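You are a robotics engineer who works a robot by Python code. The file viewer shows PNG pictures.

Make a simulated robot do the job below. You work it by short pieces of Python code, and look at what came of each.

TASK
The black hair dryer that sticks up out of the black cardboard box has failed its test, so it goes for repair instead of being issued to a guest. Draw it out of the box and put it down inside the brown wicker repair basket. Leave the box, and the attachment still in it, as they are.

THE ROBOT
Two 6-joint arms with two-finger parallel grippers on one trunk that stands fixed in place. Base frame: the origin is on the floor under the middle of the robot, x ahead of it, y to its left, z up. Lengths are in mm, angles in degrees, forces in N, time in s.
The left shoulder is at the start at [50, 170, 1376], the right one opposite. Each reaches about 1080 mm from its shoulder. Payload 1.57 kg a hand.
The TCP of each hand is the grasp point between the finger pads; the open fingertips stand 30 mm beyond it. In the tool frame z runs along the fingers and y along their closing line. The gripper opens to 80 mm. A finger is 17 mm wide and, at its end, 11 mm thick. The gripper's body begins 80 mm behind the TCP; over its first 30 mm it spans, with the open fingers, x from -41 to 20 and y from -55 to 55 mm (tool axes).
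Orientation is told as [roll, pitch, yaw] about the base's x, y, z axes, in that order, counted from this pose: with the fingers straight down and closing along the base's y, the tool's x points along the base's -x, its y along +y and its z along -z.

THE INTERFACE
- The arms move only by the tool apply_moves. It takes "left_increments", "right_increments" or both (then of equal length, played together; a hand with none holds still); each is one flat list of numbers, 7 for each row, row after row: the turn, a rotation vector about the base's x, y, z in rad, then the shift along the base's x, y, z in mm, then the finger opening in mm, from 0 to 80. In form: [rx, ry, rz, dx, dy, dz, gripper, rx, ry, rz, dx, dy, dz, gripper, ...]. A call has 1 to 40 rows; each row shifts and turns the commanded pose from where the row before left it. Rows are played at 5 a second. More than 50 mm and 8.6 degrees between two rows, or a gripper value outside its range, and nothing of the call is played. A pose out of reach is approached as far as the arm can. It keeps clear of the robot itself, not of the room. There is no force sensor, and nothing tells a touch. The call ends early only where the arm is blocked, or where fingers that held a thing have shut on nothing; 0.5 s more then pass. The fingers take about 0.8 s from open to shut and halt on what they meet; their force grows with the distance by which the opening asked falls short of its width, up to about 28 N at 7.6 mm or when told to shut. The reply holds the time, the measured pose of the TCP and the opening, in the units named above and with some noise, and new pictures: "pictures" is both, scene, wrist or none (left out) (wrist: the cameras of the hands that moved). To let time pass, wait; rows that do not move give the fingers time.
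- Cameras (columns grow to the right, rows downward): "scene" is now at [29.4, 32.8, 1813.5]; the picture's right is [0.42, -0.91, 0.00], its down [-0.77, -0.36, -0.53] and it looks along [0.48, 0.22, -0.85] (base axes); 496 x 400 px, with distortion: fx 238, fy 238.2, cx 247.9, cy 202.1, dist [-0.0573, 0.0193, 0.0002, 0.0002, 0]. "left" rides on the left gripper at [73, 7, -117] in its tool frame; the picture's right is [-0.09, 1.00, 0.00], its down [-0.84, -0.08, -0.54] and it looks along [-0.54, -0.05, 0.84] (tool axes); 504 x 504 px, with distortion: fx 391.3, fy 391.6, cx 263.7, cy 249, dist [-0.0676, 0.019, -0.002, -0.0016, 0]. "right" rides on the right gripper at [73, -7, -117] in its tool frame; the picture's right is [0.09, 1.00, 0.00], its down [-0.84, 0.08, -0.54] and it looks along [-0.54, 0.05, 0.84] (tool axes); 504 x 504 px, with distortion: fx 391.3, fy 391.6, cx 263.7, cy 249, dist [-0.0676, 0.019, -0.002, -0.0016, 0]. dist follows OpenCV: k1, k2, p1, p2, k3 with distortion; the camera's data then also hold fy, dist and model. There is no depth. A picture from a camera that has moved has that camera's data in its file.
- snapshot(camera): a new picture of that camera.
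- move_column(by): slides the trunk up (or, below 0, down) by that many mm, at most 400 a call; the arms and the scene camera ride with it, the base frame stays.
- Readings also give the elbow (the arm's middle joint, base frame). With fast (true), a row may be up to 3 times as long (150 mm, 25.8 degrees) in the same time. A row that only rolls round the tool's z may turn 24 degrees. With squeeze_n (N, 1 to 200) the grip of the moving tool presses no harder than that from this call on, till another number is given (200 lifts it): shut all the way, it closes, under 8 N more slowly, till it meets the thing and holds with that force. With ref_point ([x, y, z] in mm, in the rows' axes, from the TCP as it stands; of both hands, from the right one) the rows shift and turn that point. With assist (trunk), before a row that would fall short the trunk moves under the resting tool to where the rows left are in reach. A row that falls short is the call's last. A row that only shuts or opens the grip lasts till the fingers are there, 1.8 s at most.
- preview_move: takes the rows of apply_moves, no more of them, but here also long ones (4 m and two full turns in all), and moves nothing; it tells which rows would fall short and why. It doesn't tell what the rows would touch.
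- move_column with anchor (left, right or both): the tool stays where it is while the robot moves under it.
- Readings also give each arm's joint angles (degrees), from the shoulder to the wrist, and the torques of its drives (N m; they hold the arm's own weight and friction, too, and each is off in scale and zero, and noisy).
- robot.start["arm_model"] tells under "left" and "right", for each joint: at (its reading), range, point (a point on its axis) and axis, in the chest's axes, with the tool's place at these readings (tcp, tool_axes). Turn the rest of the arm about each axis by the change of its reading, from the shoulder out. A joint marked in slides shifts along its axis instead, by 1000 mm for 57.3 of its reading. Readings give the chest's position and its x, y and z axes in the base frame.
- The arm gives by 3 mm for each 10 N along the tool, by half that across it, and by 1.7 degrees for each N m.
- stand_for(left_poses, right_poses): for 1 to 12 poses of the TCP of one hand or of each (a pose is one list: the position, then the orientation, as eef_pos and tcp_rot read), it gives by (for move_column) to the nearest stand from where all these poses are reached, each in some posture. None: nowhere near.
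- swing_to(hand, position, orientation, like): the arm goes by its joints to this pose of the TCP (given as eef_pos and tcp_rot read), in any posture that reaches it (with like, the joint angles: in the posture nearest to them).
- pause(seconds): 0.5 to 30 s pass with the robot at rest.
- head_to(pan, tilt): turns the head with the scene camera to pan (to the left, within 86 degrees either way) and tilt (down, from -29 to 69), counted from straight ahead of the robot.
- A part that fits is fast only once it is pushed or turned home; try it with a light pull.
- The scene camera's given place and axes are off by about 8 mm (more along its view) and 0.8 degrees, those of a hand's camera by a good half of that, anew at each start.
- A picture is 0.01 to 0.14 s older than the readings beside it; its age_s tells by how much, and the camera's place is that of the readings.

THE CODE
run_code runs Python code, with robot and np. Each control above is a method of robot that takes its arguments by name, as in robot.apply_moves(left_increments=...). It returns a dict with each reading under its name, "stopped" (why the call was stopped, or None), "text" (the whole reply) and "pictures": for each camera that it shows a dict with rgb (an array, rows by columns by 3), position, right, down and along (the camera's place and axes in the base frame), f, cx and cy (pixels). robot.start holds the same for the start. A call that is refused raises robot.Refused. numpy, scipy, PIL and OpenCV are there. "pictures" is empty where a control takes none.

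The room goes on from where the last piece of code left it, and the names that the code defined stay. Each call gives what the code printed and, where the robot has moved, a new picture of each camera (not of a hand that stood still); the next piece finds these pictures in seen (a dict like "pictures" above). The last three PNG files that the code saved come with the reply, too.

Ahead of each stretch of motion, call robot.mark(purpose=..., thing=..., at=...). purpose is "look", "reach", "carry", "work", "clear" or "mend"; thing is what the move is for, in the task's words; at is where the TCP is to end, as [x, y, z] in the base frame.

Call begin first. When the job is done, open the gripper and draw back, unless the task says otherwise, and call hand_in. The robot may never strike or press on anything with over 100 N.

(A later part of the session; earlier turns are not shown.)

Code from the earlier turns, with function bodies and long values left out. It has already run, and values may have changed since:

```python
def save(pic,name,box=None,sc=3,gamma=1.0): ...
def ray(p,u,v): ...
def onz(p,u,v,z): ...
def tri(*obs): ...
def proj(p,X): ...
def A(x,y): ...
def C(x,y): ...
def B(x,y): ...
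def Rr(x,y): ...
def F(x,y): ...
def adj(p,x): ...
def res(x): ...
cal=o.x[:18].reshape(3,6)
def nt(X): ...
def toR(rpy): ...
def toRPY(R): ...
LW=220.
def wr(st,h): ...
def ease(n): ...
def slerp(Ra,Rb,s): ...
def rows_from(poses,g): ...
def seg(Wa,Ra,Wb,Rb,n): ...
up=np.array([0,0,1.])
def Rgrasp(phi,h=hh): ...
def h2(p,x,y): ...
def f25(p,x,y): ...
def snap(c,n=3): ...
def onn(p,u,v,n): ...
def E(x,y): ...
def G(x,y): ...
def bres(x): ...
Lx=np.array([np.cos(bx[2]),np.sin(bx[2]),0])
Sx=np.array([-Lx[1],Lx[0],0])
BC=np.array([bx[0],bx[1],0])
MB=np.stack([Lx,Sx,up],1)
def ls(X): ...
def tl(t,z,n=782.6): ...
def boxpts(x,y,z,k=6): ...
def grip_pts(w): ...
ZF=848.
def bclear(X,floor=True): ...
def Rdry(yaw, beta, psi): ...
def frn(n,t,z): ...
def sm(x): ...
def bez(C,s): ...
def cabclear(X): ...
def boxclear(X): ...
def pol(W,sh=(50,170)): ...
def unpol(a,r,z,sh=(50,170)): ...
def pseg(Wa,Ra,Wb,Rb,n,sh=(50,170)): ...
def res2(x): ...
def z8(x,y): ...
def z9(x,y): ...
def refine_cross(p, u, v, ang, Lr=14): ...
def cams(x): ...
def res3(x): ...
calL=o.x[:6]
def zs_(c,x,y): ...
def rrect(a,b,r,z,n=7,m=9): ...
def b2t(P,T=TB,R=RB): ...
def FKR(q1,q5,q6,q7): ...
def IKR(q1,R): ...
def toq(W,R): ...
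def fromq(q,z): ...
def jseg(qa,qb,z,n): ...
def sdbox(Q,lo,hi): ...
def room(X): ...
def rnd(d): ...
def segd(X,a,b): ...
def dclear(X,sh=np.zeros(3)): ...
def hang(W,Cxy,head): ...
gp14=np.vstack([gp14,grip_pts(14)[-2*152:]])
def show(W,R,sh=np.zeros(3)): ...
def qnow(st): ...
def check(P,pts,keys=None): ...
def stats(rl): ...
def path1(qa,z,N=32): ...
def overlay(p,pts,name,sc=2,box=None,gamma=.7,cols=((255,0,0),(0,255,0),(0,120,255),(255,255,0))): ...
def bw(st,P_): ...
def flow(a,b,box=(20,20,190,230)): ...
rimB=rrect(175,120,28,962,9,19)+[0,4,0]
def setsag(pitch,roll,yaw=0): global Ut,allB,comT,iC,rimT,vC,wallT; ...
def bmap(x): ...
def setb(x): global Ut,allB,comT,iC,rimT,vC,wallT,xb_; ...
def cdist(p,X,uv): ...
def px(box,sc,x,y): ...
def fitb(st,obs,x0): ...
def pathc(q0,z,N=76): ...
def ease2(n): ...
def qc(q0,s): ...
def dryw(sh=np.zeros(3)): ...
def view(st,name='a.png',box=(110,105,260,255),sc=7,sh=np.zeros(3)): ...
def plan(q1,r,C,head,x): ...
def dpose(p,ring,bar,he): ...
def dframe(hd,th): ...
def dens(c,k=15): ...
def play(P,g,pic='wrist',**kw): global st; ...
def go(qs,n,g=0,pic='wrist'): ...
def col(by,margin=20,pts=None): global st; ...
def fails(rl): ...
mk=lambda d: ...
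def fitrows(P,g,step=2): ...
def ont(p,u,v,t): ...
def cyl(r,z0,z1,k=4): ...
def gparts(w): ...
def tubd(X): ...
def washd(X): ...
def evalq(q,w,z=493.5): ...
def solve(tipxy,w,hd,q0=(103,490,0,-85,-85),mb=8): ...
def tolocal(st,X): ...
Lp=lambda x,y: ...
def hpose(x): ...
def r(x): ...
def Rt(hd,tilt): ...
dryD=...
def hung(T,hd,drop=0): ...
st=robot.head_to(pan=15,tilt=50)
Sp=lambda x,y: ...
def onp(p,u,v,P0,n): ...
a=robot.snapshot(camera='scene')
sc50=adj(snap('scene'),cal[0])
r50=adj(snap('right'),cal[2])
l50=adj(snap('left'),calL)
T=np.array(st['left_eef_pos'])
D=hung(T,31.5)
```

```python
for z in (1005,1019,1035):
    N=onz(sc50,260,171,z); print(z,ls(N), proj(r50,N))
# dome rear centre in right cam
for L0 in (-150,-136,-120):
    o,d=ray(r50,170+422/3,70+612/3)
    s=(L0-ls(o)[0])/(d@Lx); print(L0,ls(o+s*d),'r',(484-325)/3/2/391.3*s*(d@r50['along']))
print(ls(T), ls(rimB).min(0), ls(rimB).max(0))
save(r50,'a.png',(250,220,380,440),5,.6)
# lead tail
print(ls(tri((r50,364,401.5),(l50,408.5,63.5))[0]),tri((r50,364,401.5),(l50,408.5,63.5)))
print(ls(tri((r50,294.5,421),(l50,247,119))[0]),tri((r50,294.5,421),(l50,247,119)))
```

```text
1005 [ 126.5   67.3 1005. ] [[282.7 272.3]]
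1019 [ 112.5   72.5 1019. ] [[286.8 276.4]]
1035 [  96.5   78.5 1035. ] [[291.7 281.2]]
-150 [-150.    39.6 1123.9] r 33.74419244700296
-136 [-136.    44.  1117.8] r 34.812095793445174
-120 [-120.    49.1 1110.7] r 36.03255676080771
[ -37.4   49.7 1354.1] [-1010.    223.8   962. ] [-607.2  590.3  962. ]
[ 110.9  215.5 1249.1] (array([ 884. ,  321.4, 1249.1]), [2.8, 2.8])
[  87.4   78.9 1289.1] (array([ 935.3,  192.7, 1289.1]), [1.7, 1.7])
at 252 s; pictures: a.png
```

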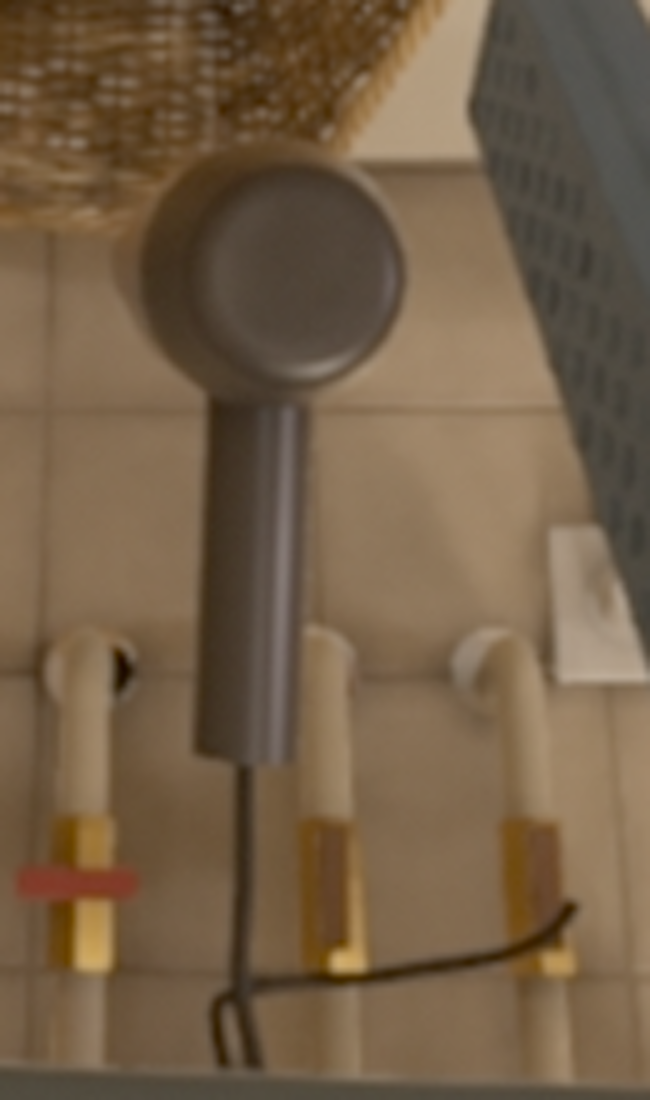

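```python
robot.mark(purpose='carry',thing='black hair dryer',at=[905,20,990])
W,R=wr(st,'left'); assert np.linalg.norm(np.array(st['left_eef_pos'])-[845,103,1354])<6
col(-132)
robot.pause(seconds=0.5)
sc51=adj(snap('scene'),cal[0]); r51=adj(snap('right'),cal[2])
T=np.array(st['left_eef_pos']);D=hung(T,36.5)
overlay(r51,[D],'a.png',3,(170,140,440,440)); save(sc51,'b.png',(210,90,350,240),6,.7); save(r51,'c.png',(170,140,440,440),3,.6)
```

```text
col [842.7, 103.1, 1222.6] 5.2 [0.39, -0.07, 0.42, 0.24, -1.49, 0.31, -0.04] [-818.0, 152.0]
at 255 s; pictures: scene, right, left, a.png, b.png, c.png
```

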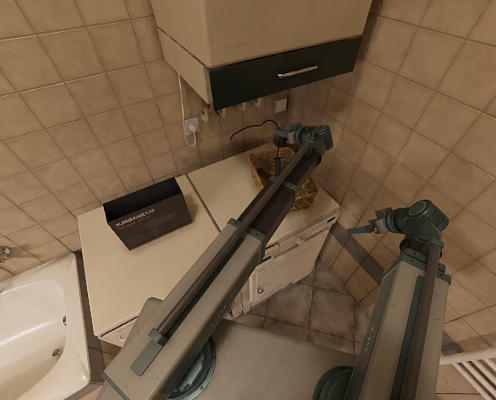

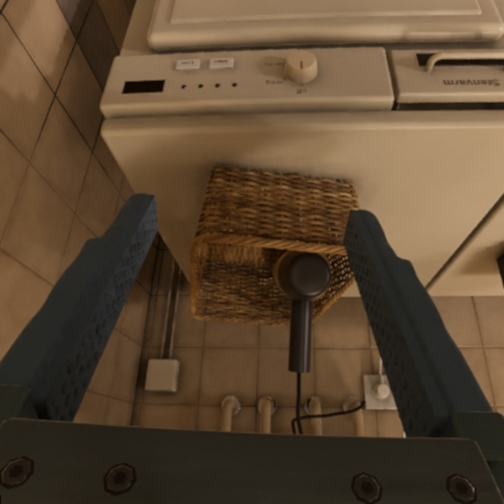

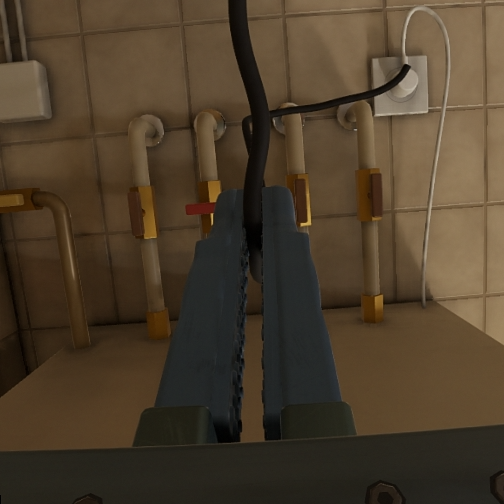

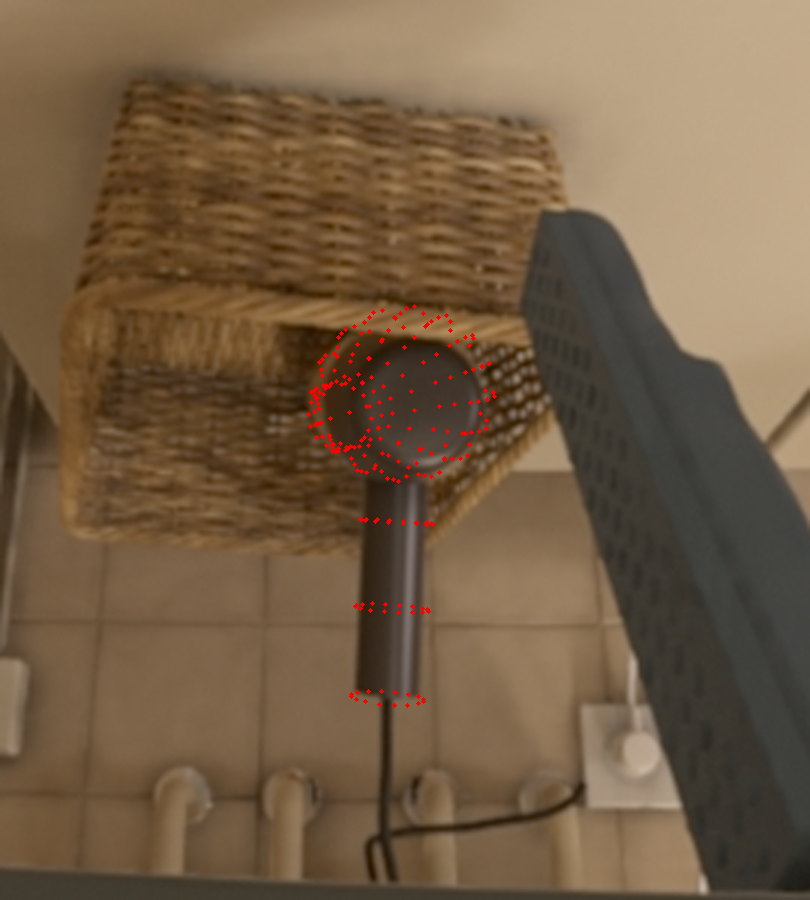

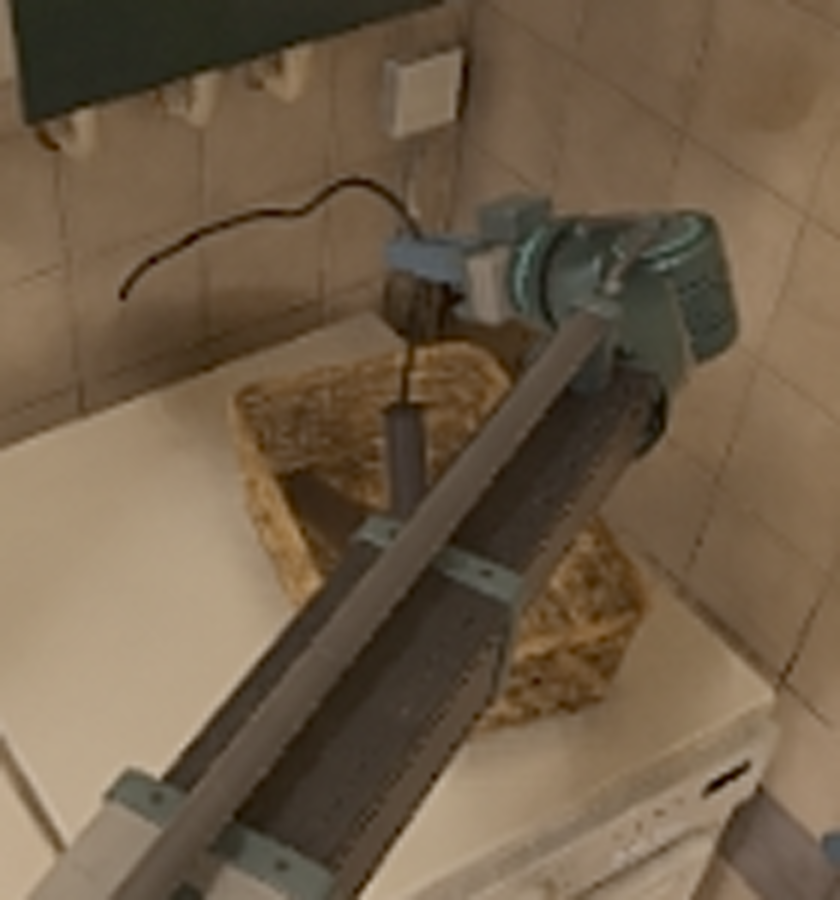

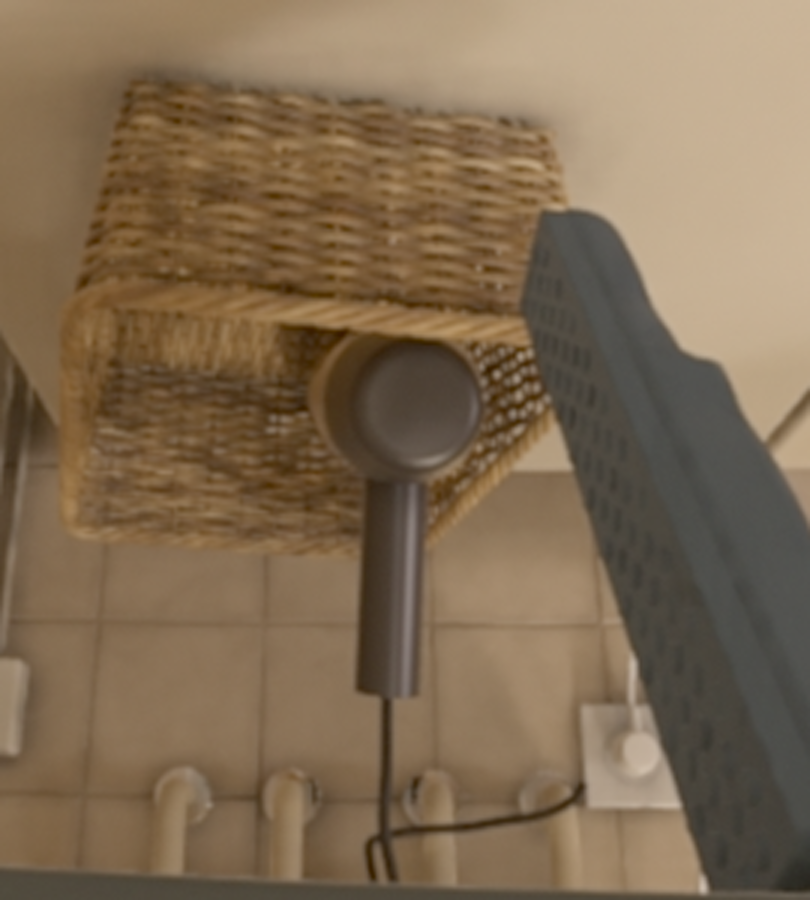

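```python
l51=adj(snap('left'),calL)
s_=lambda u,v:(sc51,210+u/6-.5,90+v/6-.5); r_=lambda u,v:(r51,170+u/3-.5,140+v/3-.5)
tip=tri(s_(122,299),r_(581,785),(l51,408,65)); ut=tri(s_(303,213),(l51,248,119)); he=tri(s_(405,408),r_(387,694))
print(ls(T)); 
for x in (tip,ut,he): print(ls(x[0]),x[1])
for z in (880,890,900): print(ls(onz(*s_(298,488),z)))
W,R=wr(st,'left'); tailT=np.array([(x[0]-T)@R for x in (ut,tip)]); print(tailT)
from scipy.interpolate import PchipInterpolator as PC
def poseLS(L,S,z,hd,zw):
    tilt=np.degrees(np.arccos(np.clip((zw-z)/LW,-1,1)));R=Rt(hd,tilt);X=BC+MB@np.array([L,S,z]);return X-LW*R[:,2],R
print(BC,MB)
zw=W[2]
for k in [(-39,51,1222.6,47.5),(-21,64,1203,43),(-55,74,1160,43),(-65,20,1145,40),(-65,-50,1120,36),(-60,-105,1096,33)]:
    w_,R_=poseLS(*k,zw);print(k,toq(w_,R_),ls(tailT@R_.T+w_+LW*R_[:,2]).round().tolist())
```

```text
[ -38.4   51.  1222.6]
[ 122.1  221.4 1115.7] [1.1, 3.1, 2.8]
[ 124.3   82.1 1155.5] [6.4, 6.4]
[ -37.8   53.4 1095.9] [0.2, 0.2]
[122.  74. 880.]
[111.9  77.6 890. ]
[101.9  81.3 900. ]
[[ -6.8 -12.5 178.1]
 [ 15.1 122.6 225.8]]
[902.1  79.7   0. ] [[ 0.9 -0.5  0. ]
 [ 0.5  0.9  0. ]
 [ 0.   0.   1. ]]
(-39, 51, 1222.6, 47.5) [-18.1 691.  -63.6 -67.9  79.4] [[123.0, 84.0, 1155.0], [119.0, 224.0, 1116.0]]
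(-21, 64, 1203, 43) [-14.9 684.6 -55.7 -62.7  72.6] [[136.0, 83.0, 1120.0], [139.0, 222.0, 1077.0]]
(-55, 74, 1160, 43) [-14.1 671.2 -40.9 -67.1  65.8] [[77.0, 88.0, 1041.0], [69.0, 224.0, 992.0]]
(-65, 20, 1145, 40) [-16.3 706.  -35.1 -69.   63. ] [[56.0, 25.0, 1013.0], [50.0, 161.0, 963.0]]
(-65, -50, 1120, 36) [-17.2 772.2 -23.6 -73.3  56.7] [[27.0, -55.0, 967.0], [20.0, 80.0, 915.0]]
(-60, -105, 1096, 33) [-15.6 857.7  -7.  -83.9  49. ] [[-24.0, -117.0, 921.0], [-42.0, 18.0, 871.0]]
at 255 s; pictures: none, as the robot has not moved
```

```python
def pathLS(keys,n):
    W,R=wr(st,'left');T=ls(st['left_eef_pos']);zw=W[2]
    K=np.vstack([np.r_[T,st['left_tcp_rot'][2]]]+list(keys));d=np.r_[0,np.cumsum(np.linalg.norm(np.diff(K,axis=0)*[1,1,1,3],axis=1))];f=PC(d/d[-1],K)
    return [(W,R)]+[poseLS(*f(s),zw) for s in ease(n)[1:]]
P=pathLS([(-19,63,1204,43),(-33,74,1160,43)],14)
print(check(P,gp14),min(bclear(gp14@R.T+W+LW*R[:,2]).min() for W,R in P))
play(P,0,'none')
sc52=adj(snap('scene'),cal[0]); r52=adj(snap('right'),cal[2])
save(sc52,'b.png',(210,90,350,240),6,.7); save(r52,'c.png',(170,140,440,440),3,.6)
```

```text
{'tub': 1227, 'mach': 290, 'box': 388, 'cab': 104, 'base': 745, 'floor': 1133} 167.5707094487843
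Traceback (most recent call last):
  File "code90", line 7, in <module>
    play(P,0,'none')
    ~~~~^^^^^^^^^^^^
  File "code63", line 17, in play
    st=robot.apply_moves(left_increments=fitrows(P,g),pictures=pic,**kw)
                                         ~~~~~~~^^^^^
  File "code66", line 11, in fitrows
    assert seed is not None,(k,robot.preview_move(left_increments=mk(ext(c0)))['text'])
           ^^^^^^^^^^^^^^^^
AssertionError: (9, "left hand would fall short: row 8 (row 8: the arm can't take that pose from this posture; short by 3.0 mm and 2.0 degrees; no clear posture reaches the last pose from here; it does with the tool turned by [-7.0, -6.0, -12.0] degrees about the base axes; with assist the robot looks for a place from which the rows are in reach)")
at 255 s; pictures: scene
```

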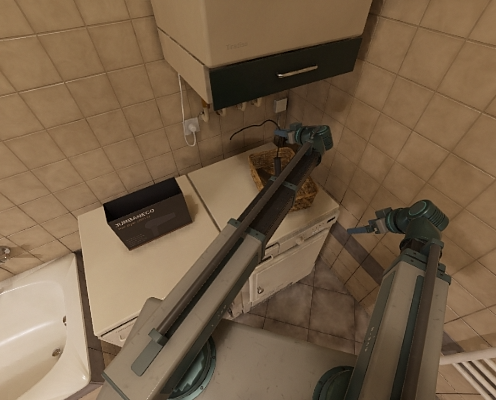

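```python
print([ (j['range']) for j in robot.start['arm_model']['left']['joints']] if 'joints' in robot.start['arm_model']['left'] else robot.start['arm_model']['left'])
for W,R in P: print(toq(W,R))
```

```text
{'at': [62.92, 0.0, 3.15, 2.09, 0.0, -90.0, -62.91], 'range': [[-107.0, 107.0], [0.0, 0.0], [0.0, 14.0], [0.0, 14.0], [-164.0, 164.0], [-115.0, 115.0], [-172.0, 172.0]], 'point': [[48.9, 169.0, -109.1], [48.8, 168.9, 0.9], [201.3, 467.1, 1.3], [227.0, 517.3, 1.3], [227.0, 517.3, 1.3], [272.5, 606.4, 1.5], [272.6, 606.4, -63.5]], 'axis': [[-0.0009, -0.0008, 1.0], [0.0, 0.0, 0.0], [0.4553, 0.8904, 0.0011], [0.4553, 0.8904, 0.0011], [-0.4553, -0.8904, -0.0011], [0.8903, -0.4553, 0.0003], [-0.0008, -0.0008, 1.0]], 'slides': [False, False, True, True, False, False, False], 'tcp': [272.7, 606.5, -218.5], 'tool_axes': [[-1.0, -0.0001, -0.0008], [0.0, 1.0, 0.0008], [0.0008, 0.0008, -1.0]]}
[-18.  688.8 -63.5 -67.   79.1]
[-17.7 689.4 -63.  -66.7  78.6]
[-17.2 688.7 -62.1 -65.7  77.7]
[-16.6 687.8 -60.9 -64.6  76.6]
[-15.9 687.1 -59.4 -63.5  75.2]
[-15.3 686.6 -57.7 -62.7  73.9]
[-14.9 686.4 -55.9 -62.6  72.7]
[-14.6 686.5 -54.  -62.8  71.6]
[-14.2 686.8 -51.9 -63.1  70.5]
[-13.9 687.1 -49.7 -63.5  69.3]
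[-13.5 687.3 -47.4 -64.1  68.1]
[-13.3 687.3 -45.2 -64.7  67. ]
[-13.1 687.2 -43.2 -65.3  66. ]
[-12.9 687.  -41.6 -65.8  65.2]
[-12.8 686.8 -40.5 -66.2  64.7]
at 255 s; pictures: none, as the robot has not moved
```

```python
W0,R0_=wr(st,'left');q0,z0=qnow(st)
def feas(Wb,Rb):
    qb=toq(Wb,Rb)
    for dz in (0,-1.5,1.5,-3,3):
        Q=[fromq(q0+(qb-q0)*s,z0+dz*s) for s in np.linspace(0,1,13)]
        if 12 not in fails(rows_from(Q,0)): return True
    return False
for k in [(-19,63,1204),(-33,74,1160),(-38,30,1143),(-35,-40,1125),(-30,-90,1108)]:
    print(k,[(h,feas(*poseLS(*k,h,z0)),toq(*poseLS(*k,h,z0))[1:].round().tolist()) for h in (42,36,30,24)])
```

```text
(-19, 63, 1204) [(42, True, [684.0, -56.0, -62.0, 72.0]), (36, True, [668.0, -53.0, -56.0, 67.0]), (30, True, [653.0, -50.0, -50.0, 62.0]), (24, True, [641.0, -45.0, -45.0, 55.0])]
(-33, 74, 1160) [(42, True, [685.0, -40.0, -65.0, 64.0]), (36, True, [672.0, -37.0, -61.0, 58.0]), (30, True, [660.0, -34.0, -57.0, 51.0]), (24, True, [650.0, -30.0, -53.0, 44.0])]
(-38, 30, 1143) [(42, True, [723.0, -34.0, -69.0, 63.0]), (36, True, [711.0, -32.0, -66.0, 57.0]), (30, True, [700.0, -29.0, -62.0, 50.0]), (24, True, [691.0, -26.0, -59.0, 43.0])]
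(-35, -40, 1125) [(42, True, [789.0, -27.0, -74.0, 62.0]), (36, True, [780.0, -25.0, -71.0, 56.0]), (30, True, [771.0, -23.0, -69.0, 49.0]), (24, True, [763.0, -21.0, -66.0, 43.0])]
(-30, -90, 1108) [(42, True, [848.0, -18.0, -79.0, 60.0]), (36, True, [841.0, -17.0, -77.0, 54.0]), (30, True, [835.0, -15.0, -75.0, 47.0]), (24, True, [829.0, -14.0, -74.0, 41.0])]
at 255 s; pictures: scene
```

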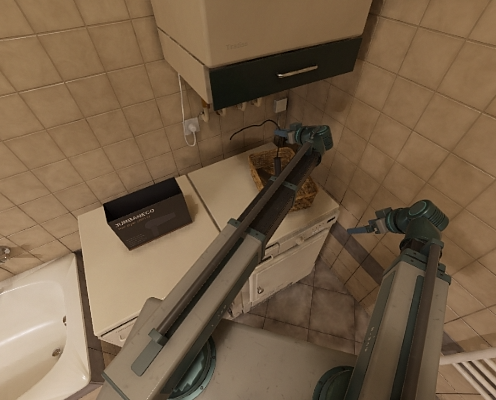

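```python
for k in [(-19,63,1204),(-33,74,1160),(-38,30,1143),(-35,-40,1125),(-30,-90,1108)]:
    for h in (54,48,42,36,30):
        qb=toq(*poseLS(*k,h,z0));Q=[fromq(q0+(qb-q0)*s,z0) for s in np.linspace(0,1,13)]
        print(k,h,qb.round(),robot.preview_move(left_increments=rows_from(Q,0))['text'][:230])
```

```text
(-19, 63, 1204) 54 [-16. 719. -59. -73.  80.] every row is in reach
(-19, 63, 1204) 48 [-16. 701. -57. -67.  76.] every row is in reach
(-19, 63, 1204) 42 [-15. 684. -56. -62.  72.] every row is in reach
(-19, 63, 1204) 36 [-14. 668. -53. -56.  67.] every row is in reach
(-19, 63, 1204) 30 [-13. 653. -50. -50.  62.] every row is in reach
(-33, 74, 1160) 54 [-14. 714. -44. -74.  74.] every row is in reach
(-33, 74, 1160) 48 [-13. 699. -42. -70.  69.] every row is in reach
(-33, 74, 1160) 42 [-13. 685. -40. -65.  64.] every row is in reach
(-33, 74, 1160) 36 [-12. 672. -37. -61.  58.] every row is in reach
(-33, 74, 1160) 30 [-11. 660. -34. -57.  51.] every row is in reach
(-38, 30, 1143) 54 [-15. 749. -37. -77.  74.] every row is in reach
(-38, 30, 1143) 48 [-15. 735. -36. -73.  68.] every row is in reach
(-38, 30, 1143) 42 [-14. 723. -34. -69.  63.] every row is in reach
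(-38, 30, 1143) 36 [-14. 711. -32. -66.  57.] every row is in reach
(-38, 30, 1143) 30 [-13. 700. -29. -62.  50.] every row is in reach
(-35, -40, 1125) 54 [-17. 811. -30. -80.  73.] every row is in reach
(-35, -40, 1125) 48 [-17. 800. -29. -77.  68.] every row is in reach
(-35, -40, 1125) 42 [-16. 789. -27. -74.  62.] every row is in reach
(-35, -40, 1125) 36 [-16. 780. -25. -71.  56.] every row is in reach
(-35, -40, 1125) 30 [-15. 771. -23. -69.  49.] every row is in reach
(-30, -90, 1108) 54 [-17. 863. -20. -83.  72.] every row is in reach
(-30, -90, 1108) 48 [-16. 855. -19. -81.  66.] every row is in reach
(-30, -90, 1108) 42 [-16. 848. -18. -79.  60.] every row is in reach
(-30, -90, 1108) 36 [-16. 841. -17. -77.  54.] every row is in reach
(-30, -90, 1108) 30 [-15. 835. -15. -75.  47.] every row is in reach
at 255 s; pictures: scene
```

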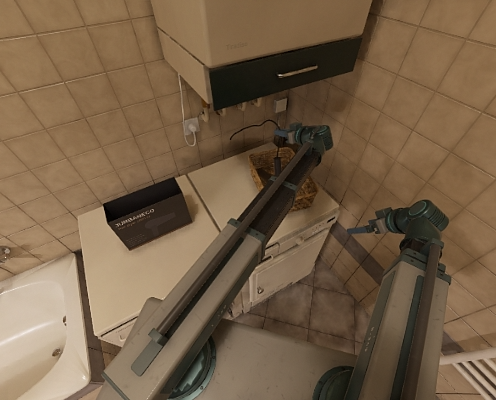

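```python
print(robot.preview_move(left_increments=rows_from(P,0))['text'])
for dz in np.arange(-6,6.1,1):
    Q=[P[0]]+[(W+up*dz,R) for W,R in P[1:]];print(dz,robot.preview_move(left_increments=rows_from(Q,0))['text'][:170])
```

```text
every row is in reach
-6.0 left hand would fall short: row 1 (row 1: the arm can't take that pose from this posture; short by 7.0 mm and 0.0 degrees; no clear posture reaches the last pose from her
-5.0 left hand would fall short: row 1 (row 1: the arm can't take that pose from this posture; short by 5.0 mm and 0.0 degrees; no clear posture reaches the last pose from her
-4.0 left hand would fall short: row 1 (row 1: the arm can't take that pose from this posture; short by 4.0 mm and 0.0 degrees; no clear posture reaches the last pose from her
-3.0 every row is in reach
-2.0 every row is in reach
-1.0 every row is in reach
0.0 every row is in reach
1.0 every row is in reach
2.0 every row is in reach
3.0 every row is in reach
4.0 left hand would fall short: row 1 (row 1: the arm can't take that pose from this posture; short by 3.0 mm and 0.0 degrees; no clear posture reaches the last pose from her
5.0 left hand would fall short: row 1 (row 1: the arm can't take that pose from this posture; short by 4.0 mm and 0.0 degrees; no clear posture reaches the last pose from her
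6.0 left hand would fall short: row 1 (row 1: the arm can't take that pose from this posture; short by 5.0 mm and 0.0 degrees; no clear posture reaches the last pose from her
at 255 s; pictures: scene
```

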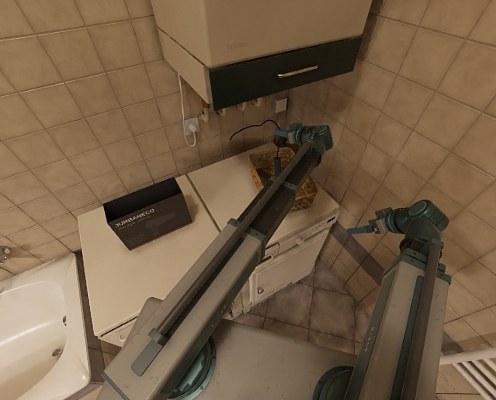

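```python
for k in range(1,15):
    print(k,[dz for dz in np.arange(-9,9.1,1.5) if not fails(rows_from([P[0]]+[(W+up*dz*(i>=k-1),R) for i,(W,R) in enumerate(P[1:k+1])],0))])
try: fitrows(P,0)
except AssertionError as e: print(e)
```

```text
1 [np.float64(-3.0), np.float64(-1.5), np.float64(0.0), np.float64(1.5), np.float64(3.0)]
2 [np.float64(-3.0), np.float64(-1.5), np.float64(0.0), np.float64(1.5), np.float64(3.0)]
3 [np.float64(-3.0), np.float64(-1.5), np.float64(0.0), np.float64(1.5), np.float64(3.0)]
4 [np.float64(-3.0), np.float64(-1.5), np.float64(0.0), np.float64(1.5), np.float64(3.0)]
5 [np.float64(-3.0), np.float64(-1.5), np.float64(0.0), np.float64(1.5), np.float64(3.0), np.float64(4.5)]
6 [np.float64(-3.0), np.float64(-1.5), np.float64(0.0), np.float64(1.5), np.float64(3.0), np.float64(4.5), np.float64(6.0)]
7 [np.float64(-3.0), np.float64(-1.5), np.float64(0.0), np.float64(1.5), np.float64(3.0), np.float64(4.5), np.float64(6.0), np.float64(7.5)]
8 [np.float64(-3.0), np.float64(-1.5), np.float64(0.0), np.float64(1.5), np.float64(3.0), np.float64(4.5), np.float64(6.0), np.float64(7.5)]
9 [np.float64(-3.0), np.float64(-1.5), np.float64(0.0), np.float64(1.5), np.float64(3.0), np.float64(4.5), np.float64(6.0), np.float64(7.5)]
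10 [np.float64(-3.0), np.float64(-1.5), np.float64(0.0), np.float64(1.5), np.float64(3.0), np.float64(4.5), np.float64(6.0), np.float64(7.5)]
11 [np.float64(-3.0), np.float64(-1.5), np.float64(0.0), np.float64(1.5), np.float64(3.0), np.float64(4.5), np.float64(6.0)]
12 [np.float64(-3.0), np.float64(-1.5), np.float64(0.0), np.float64(1.5), np.float64(3.0), np.float64(4.5), np.float64(6.0)]
13 [np.float64(-3.0), np.float64(-1.5), np.float64(0.0), np.float64(1.5), np.float64(3.0), np.float64(4.5)]
14 [np.float64(-3.0), np.float64(-1.5), np.float64(0.0), np.float64(1.5), np.float64(3.0), np.float64(4.5)]
(9, "left hand would fall short: row 8 (row 8: the arm can't take that pose from this posture; short by 3.0 mm and 2.0 degrees; no clear posture reaches the last pose from here; it does with the tool turned by [-7.0, -6.0, -12.0] degrees about the base axes; with assist the robot looks for a place from which the rows are in reach)")
at 255 s; pictures: scene
```

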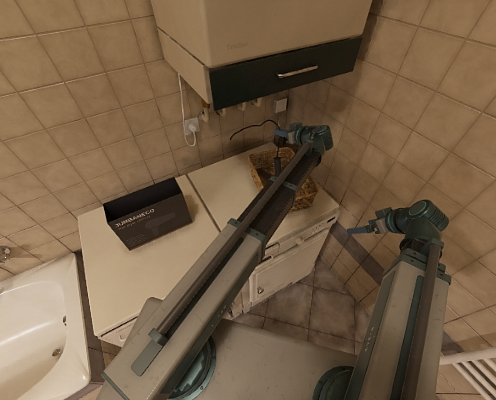

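```python
fit_old=fitrows
def fitrows(P,g,step=2):
    mk=lambda dz:rows_from([P[0]]+[(W+up*dz,R) for W,R in P[1:]],g)
    for c in (0,-1,1,-2,2):
        if not any(fails(mk(c+e)) for e in (-1.5,0,1.5)): print('plain',c);return mk(c)
    return fit_old(P,g,step)
play(P,0,'none')
print(ls(st['left_eef_pos']))
sc52=adj(snap('scene'),cal[0]); r52=adj(snap('right'),cal[2])
save(sc52,'b.png',(210,90,350,240),6,.7); save(r52,'c.png',(170,140,440,440),3,.6)
```

```text
plain 0
[-13.  689.  -40.8 -66.3  65. ] err 3.5 0.2 w 5.2 [0.24, -0.03, 0.43, 0.3, -1.0, 0.56, 0.0]
[ -32.7   70.7 1159.8]
at 258 s; pictures: scene, left, b.png, c.png
```

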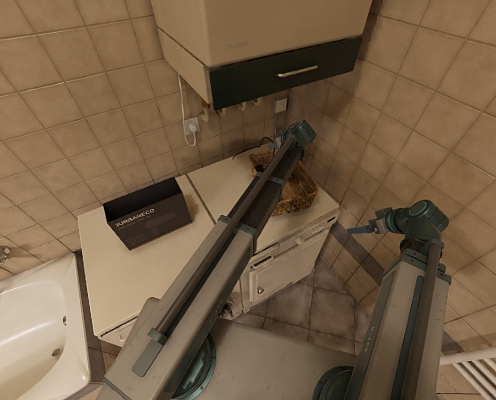

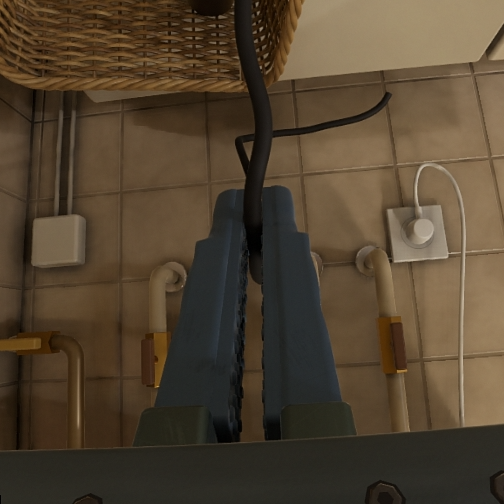

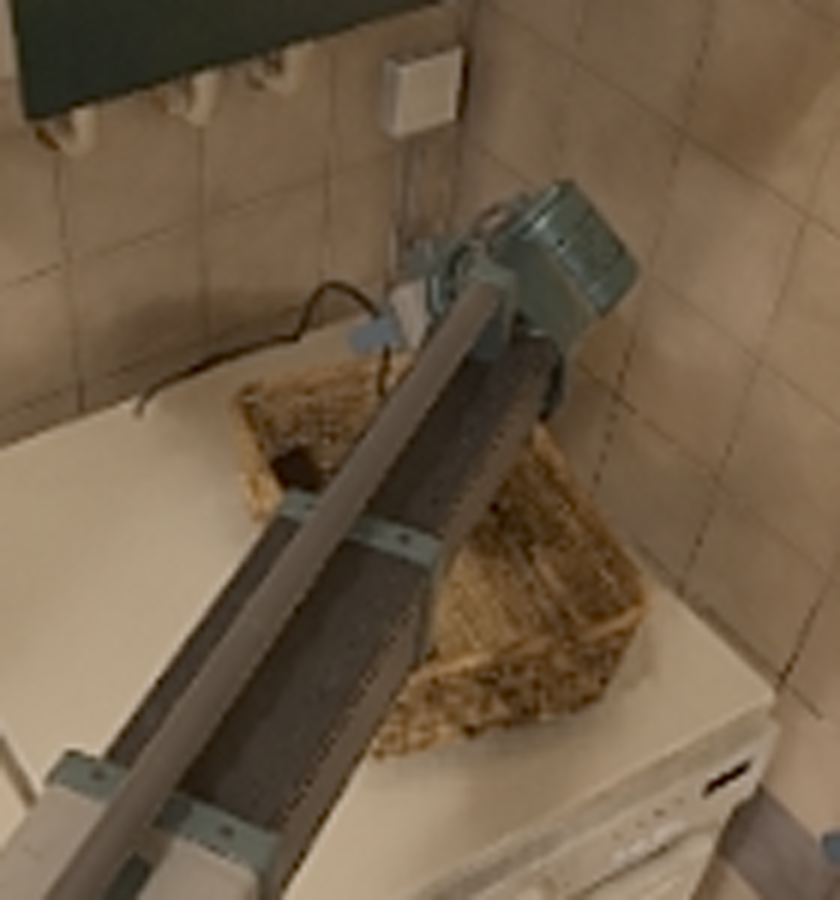

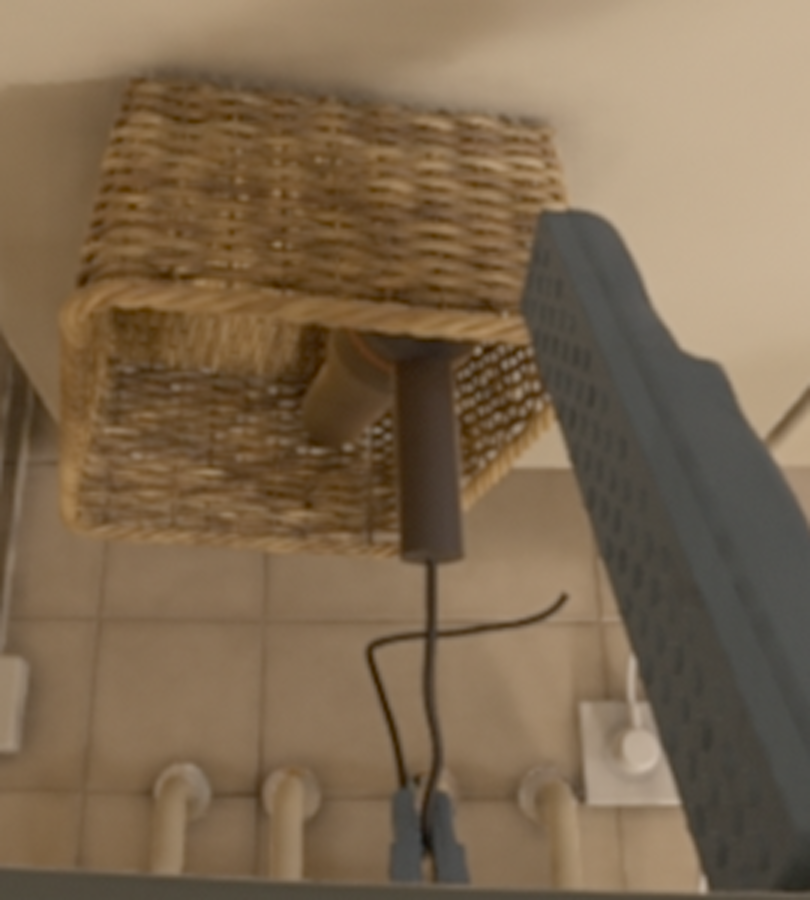

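```python
l52=adj(snap('left'),calL)
s_=lambda u,v:(sc52,210+u/6-.5,90+v/6-.5); r_=lambda u,v:(r52,170+u/3-.5,140+v/3-.5)
n=tri(s_(295,467),r_(333,417)); print(ls(n[0]),n[1])
n=tri(s_(292,449),r_(332,446),(l52,210,16)); print('top of nozzle',ls(n[0]),n[1])
T=np.array(st['left_eef_pos'])
for z in (1030,1040,1050,1060):
    X=onz(*r_(432,555),z);print(ls(X),np.linalg.norm(X-T).round(),np.linalg.norm(X-n[0]).round())
for z in (925,935,945,955):
    X=onz(*r_(425,362),z);print(ls(X))
# rim check
for u,v in [(20,75),(100,82),(200,84),(270,78),(292,20)]: print(ls(onz(l52,u,v,962)))
for u,v in [(72,320),(70,500),(300,305),(500,330),(500,475),(545,425)]: print(ls(onz(*r_(u,v),962)))
```

```text
[147.5  68.5 880.8] [0.1, 0.1]
top of nozzle [152.8  69.2 899.4] [1.3, 0.8, 0.9]
[ -50.9   74.  1030. ] 131.0 242.0
[ -86.    62.7 1040. ] 131.0 277.0
[-121.1   51.5 1050. ] 142.0 313.0
[-156.2   40.2 1060. ] 162.0 349.0
[-48.7  73.6 925. ]
[-69.7  66.9 935. ]
[-90.7  60.3 945. ]
[-111.7   53.6  955. ]
[156.7 -96.7 962. ]
[166.2 -32.4 962. ]
[167.5  56.8 962. ]
[156.  121.1 962. ]
[ 84.1 126.5 962. ]
[-131.  -110.1  962. ]
[ 128.1 -104.5  962. ]
[-168.2  -17.6  962. ]
[-165.7   70.3  962. ]
[ 12.8 136.3 962. ]
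[-66.6 131.3 962. ]
at 258 s; pictures: none, as the robot has not moved
```

```python
P=pathLS([(-35,25,1147,43),(-32,-42,1129,44),(-24,-92,1110,45)],20)
print(check(P,gp14),min(bclear(gp14@R.T+W+LW*R[:,2]).min() for W,R in P),toq(*P[-1]),nt(P[-1][0]))
play(P,0,'none')
print(ls(st['left_eef_pos']))
sc53=adj(snap('scene'),cal[0]); r53=adj(snap('right'),cal[2]); l53=adj(snap('left'),calL)
save(sc53,'b.png',(210,90,350,240),6,.7); save(r53,'c.png',(140,140,410,440),3,.6)
```

```text
{'tub': 1230, 'mach': 236, 'box': 391, 'cab': 106, 'base': 746, 'floor': 1079} 112.44295411074516 [-16.5 853.8 -20.6 -79.2  63.5] [ 563.1  665.4 1312.3]
plain -2
[-16.3 854.  -20.5 -79.4  63.4] err 3.3 0.4 w 5.2 [-0.66, -0.03, -0.12, -0.23, -0.45, 0.3, 0.05]
[ -22.1  -89.1 1108.8]
at 264 s; pictures: scene, left, b.png, c.png
```

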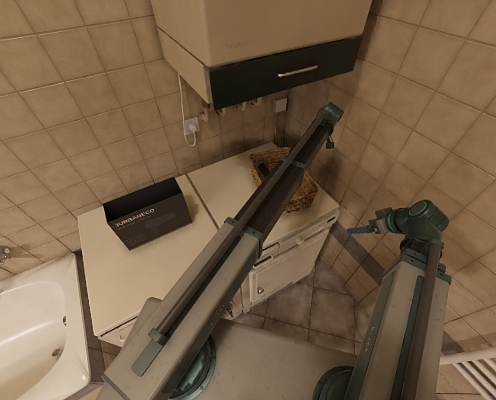

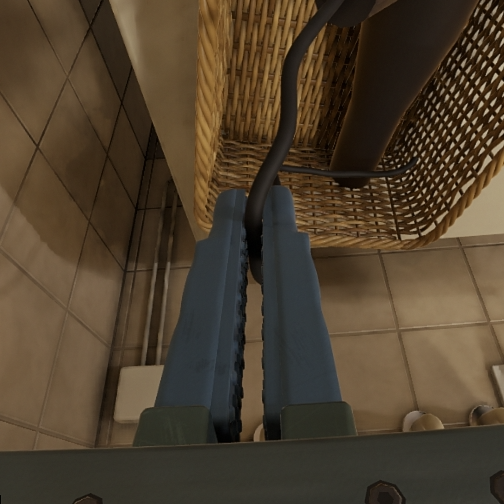

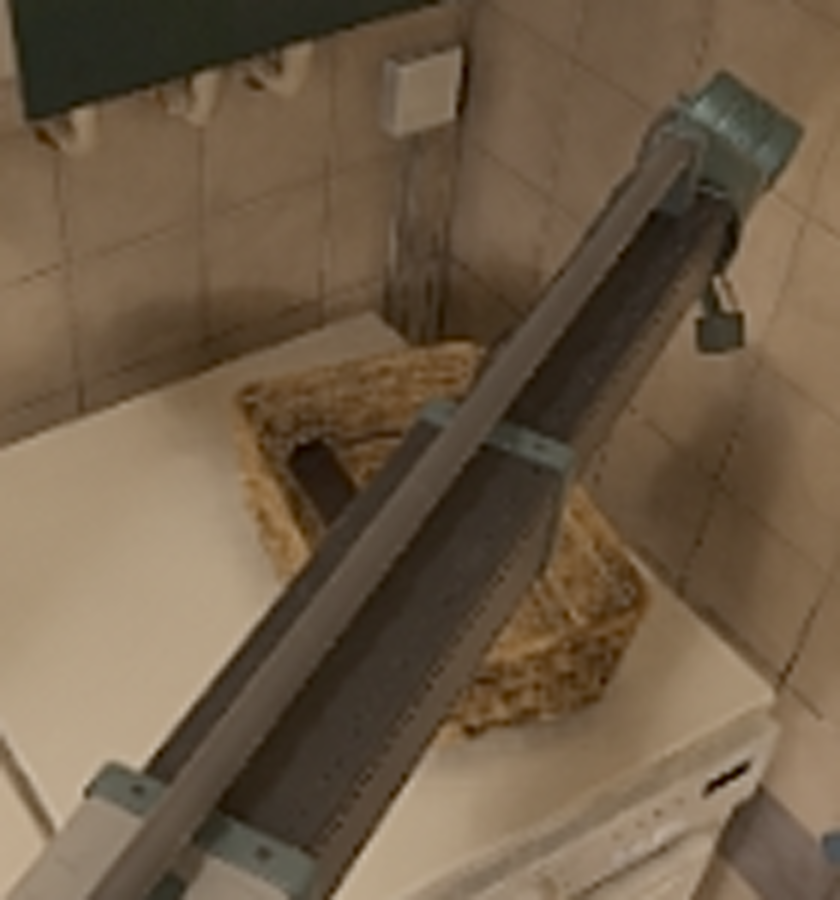

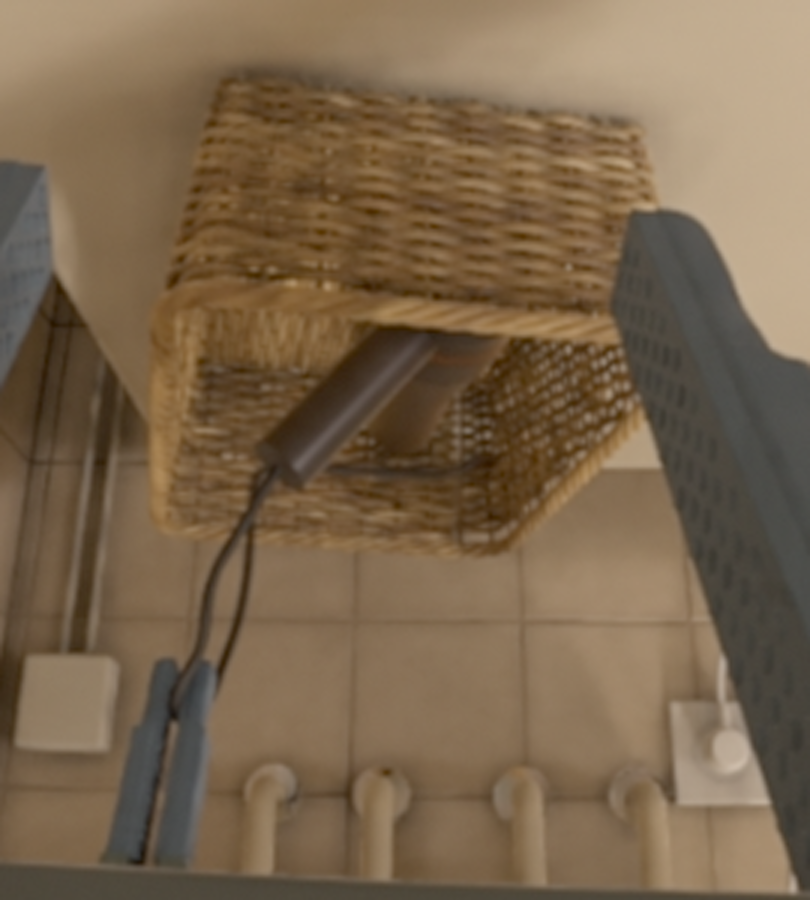

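```python
r_=lambda u,v:(r53,140+u/3-.5,140+v/3-.5)
he=tri(r_(277,468),(l53,337,3));print(ls(he[0]),he[1])
tp=tri(r_(490,460),(l53,416,160));print(ls(tp[0]),tp[1])
assert abs(st['left_eef_pos'][2]-1109)<5
col(-55)
sc54=adj(snap('scene'),cal[0]); r54=adj(snap('right'),cal[2]); l54=adj(snap('left'),calL)
save(l54,'a.png',None,2,.6); save(r54,'c.png',(140,160,410,460),3,.6)
```

```text
[-55.7 -50.8 997.3] [1.3, 1.3]
[ 97.6  95.2 922.1] [7.6, 7.6]
col [930.6, -8.2, 1052.9] 5.2 [0.52, -0.07, -0.35, -0.52, -0.39, 0.1, 0.0] [-763.0, 207.0]
at 265 s; pictures: scene, right, left, a.png, c.png
```

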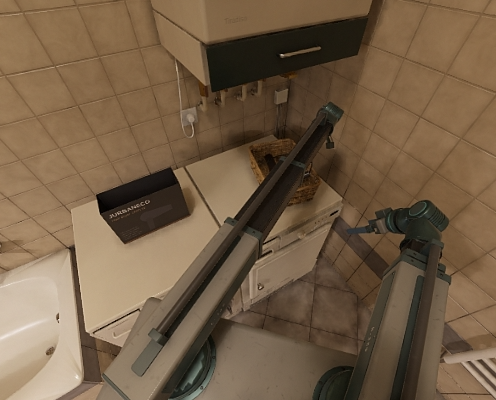

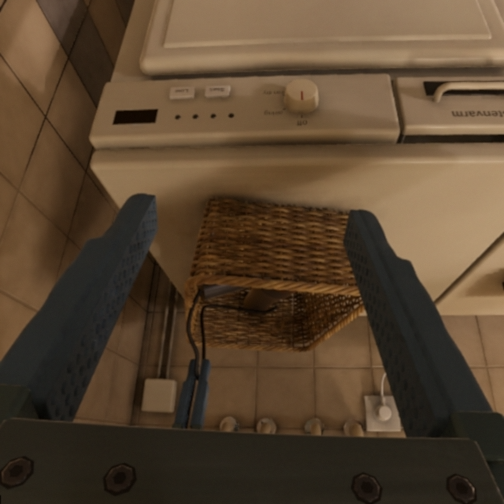

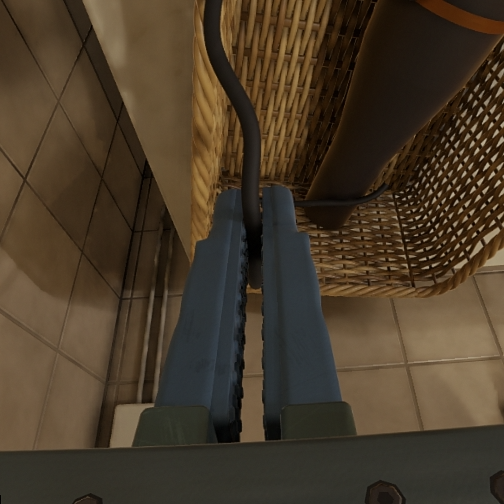

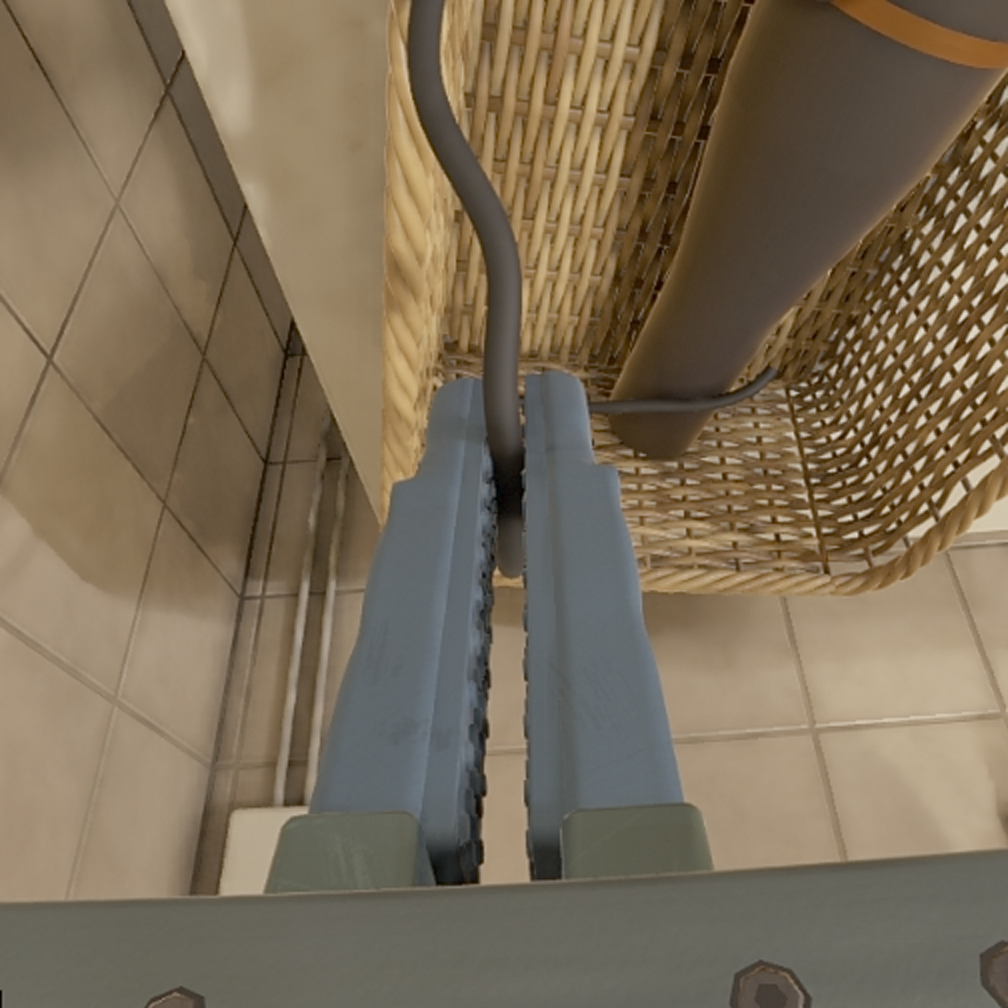

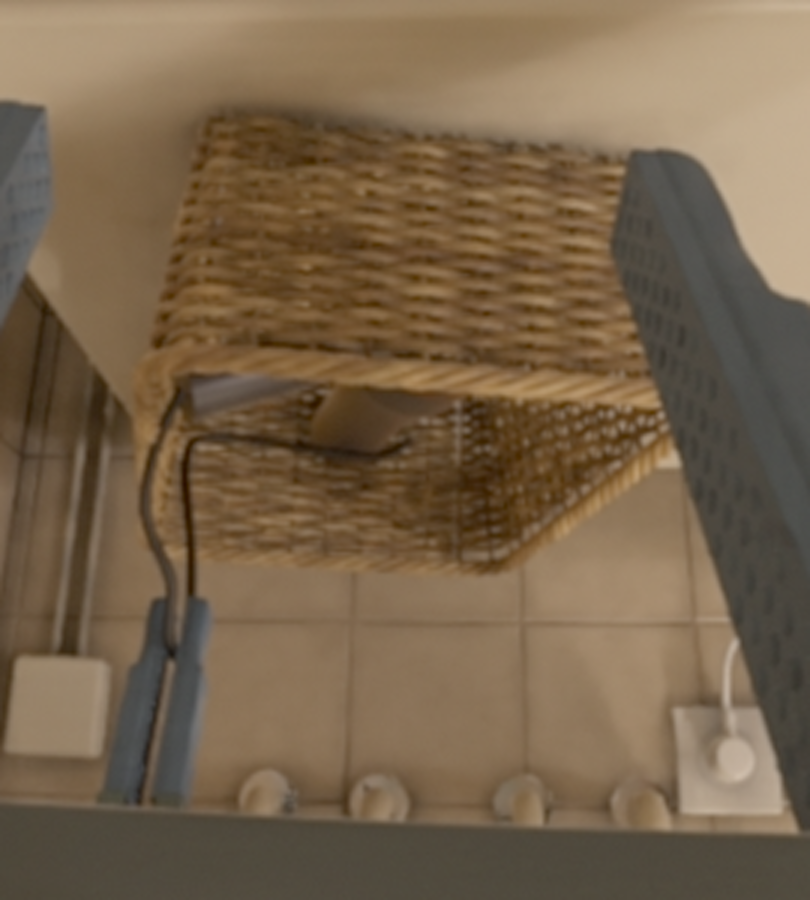

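```python
P=pathLS([(6,-56,1046,48)],7)
print(check(P,gp14),toq(*P[-1]))
Wf,Rf=P[-1]
G=grip_pts(26)@Rf.T+Wf+LW*Rf[:,2]
for dz in (60,80,90,100):
    g=ls(G-dz*up);print(dz,bclear(G-dz*up-6*Sx-3.5*Lx).min().round(),(np.hypot(g[:,1]-25,g[:,2]-887)-41).min().round())
play(P,0,'none')
print(ls(st['left_eef_pos']))
assert np.linalg.norm(ls(st['left_eef_pos'])-[6,-56,1046])<7
col(-88)
sc55=adj(snap('scene'),cal[0]); r55=adj(snap('right'),cal[2]); l55=adj(snap('left'),calL)
save(sc55,'a.png',(220,80,360,230),6,.6); save(r55,'c.png',(140,200,410,460),3,.6)
```

```text
{'tub': 1294, 'mach': 172, 'box': 486, 'cab': 172, 'base': 862, 'floor': 1015} [-12.4 861.2 -15.8 -81.2  61.6]
60 26.0 48.0
80 18.0 34.0
90 17.0 27.0
100 15.0 22.0
plain 0
[-12.4 860.8 -15.6 -81.4  61.5] err 1.8 0.2 w 5.2 [0.76, -0.04, 0.16, 0.03, -0.33, 0.01, -0.05]
[   5.8  -54.9 1047.2]
col [935.7, 36.0, 959.0] 5.2 [0.51, -0.06, 1.06, 0.86, -0.26, 0.18, -0.05] [-675.0, 295.0]
at 269 s; pictures: scene, right, left, a.png, c.png
```

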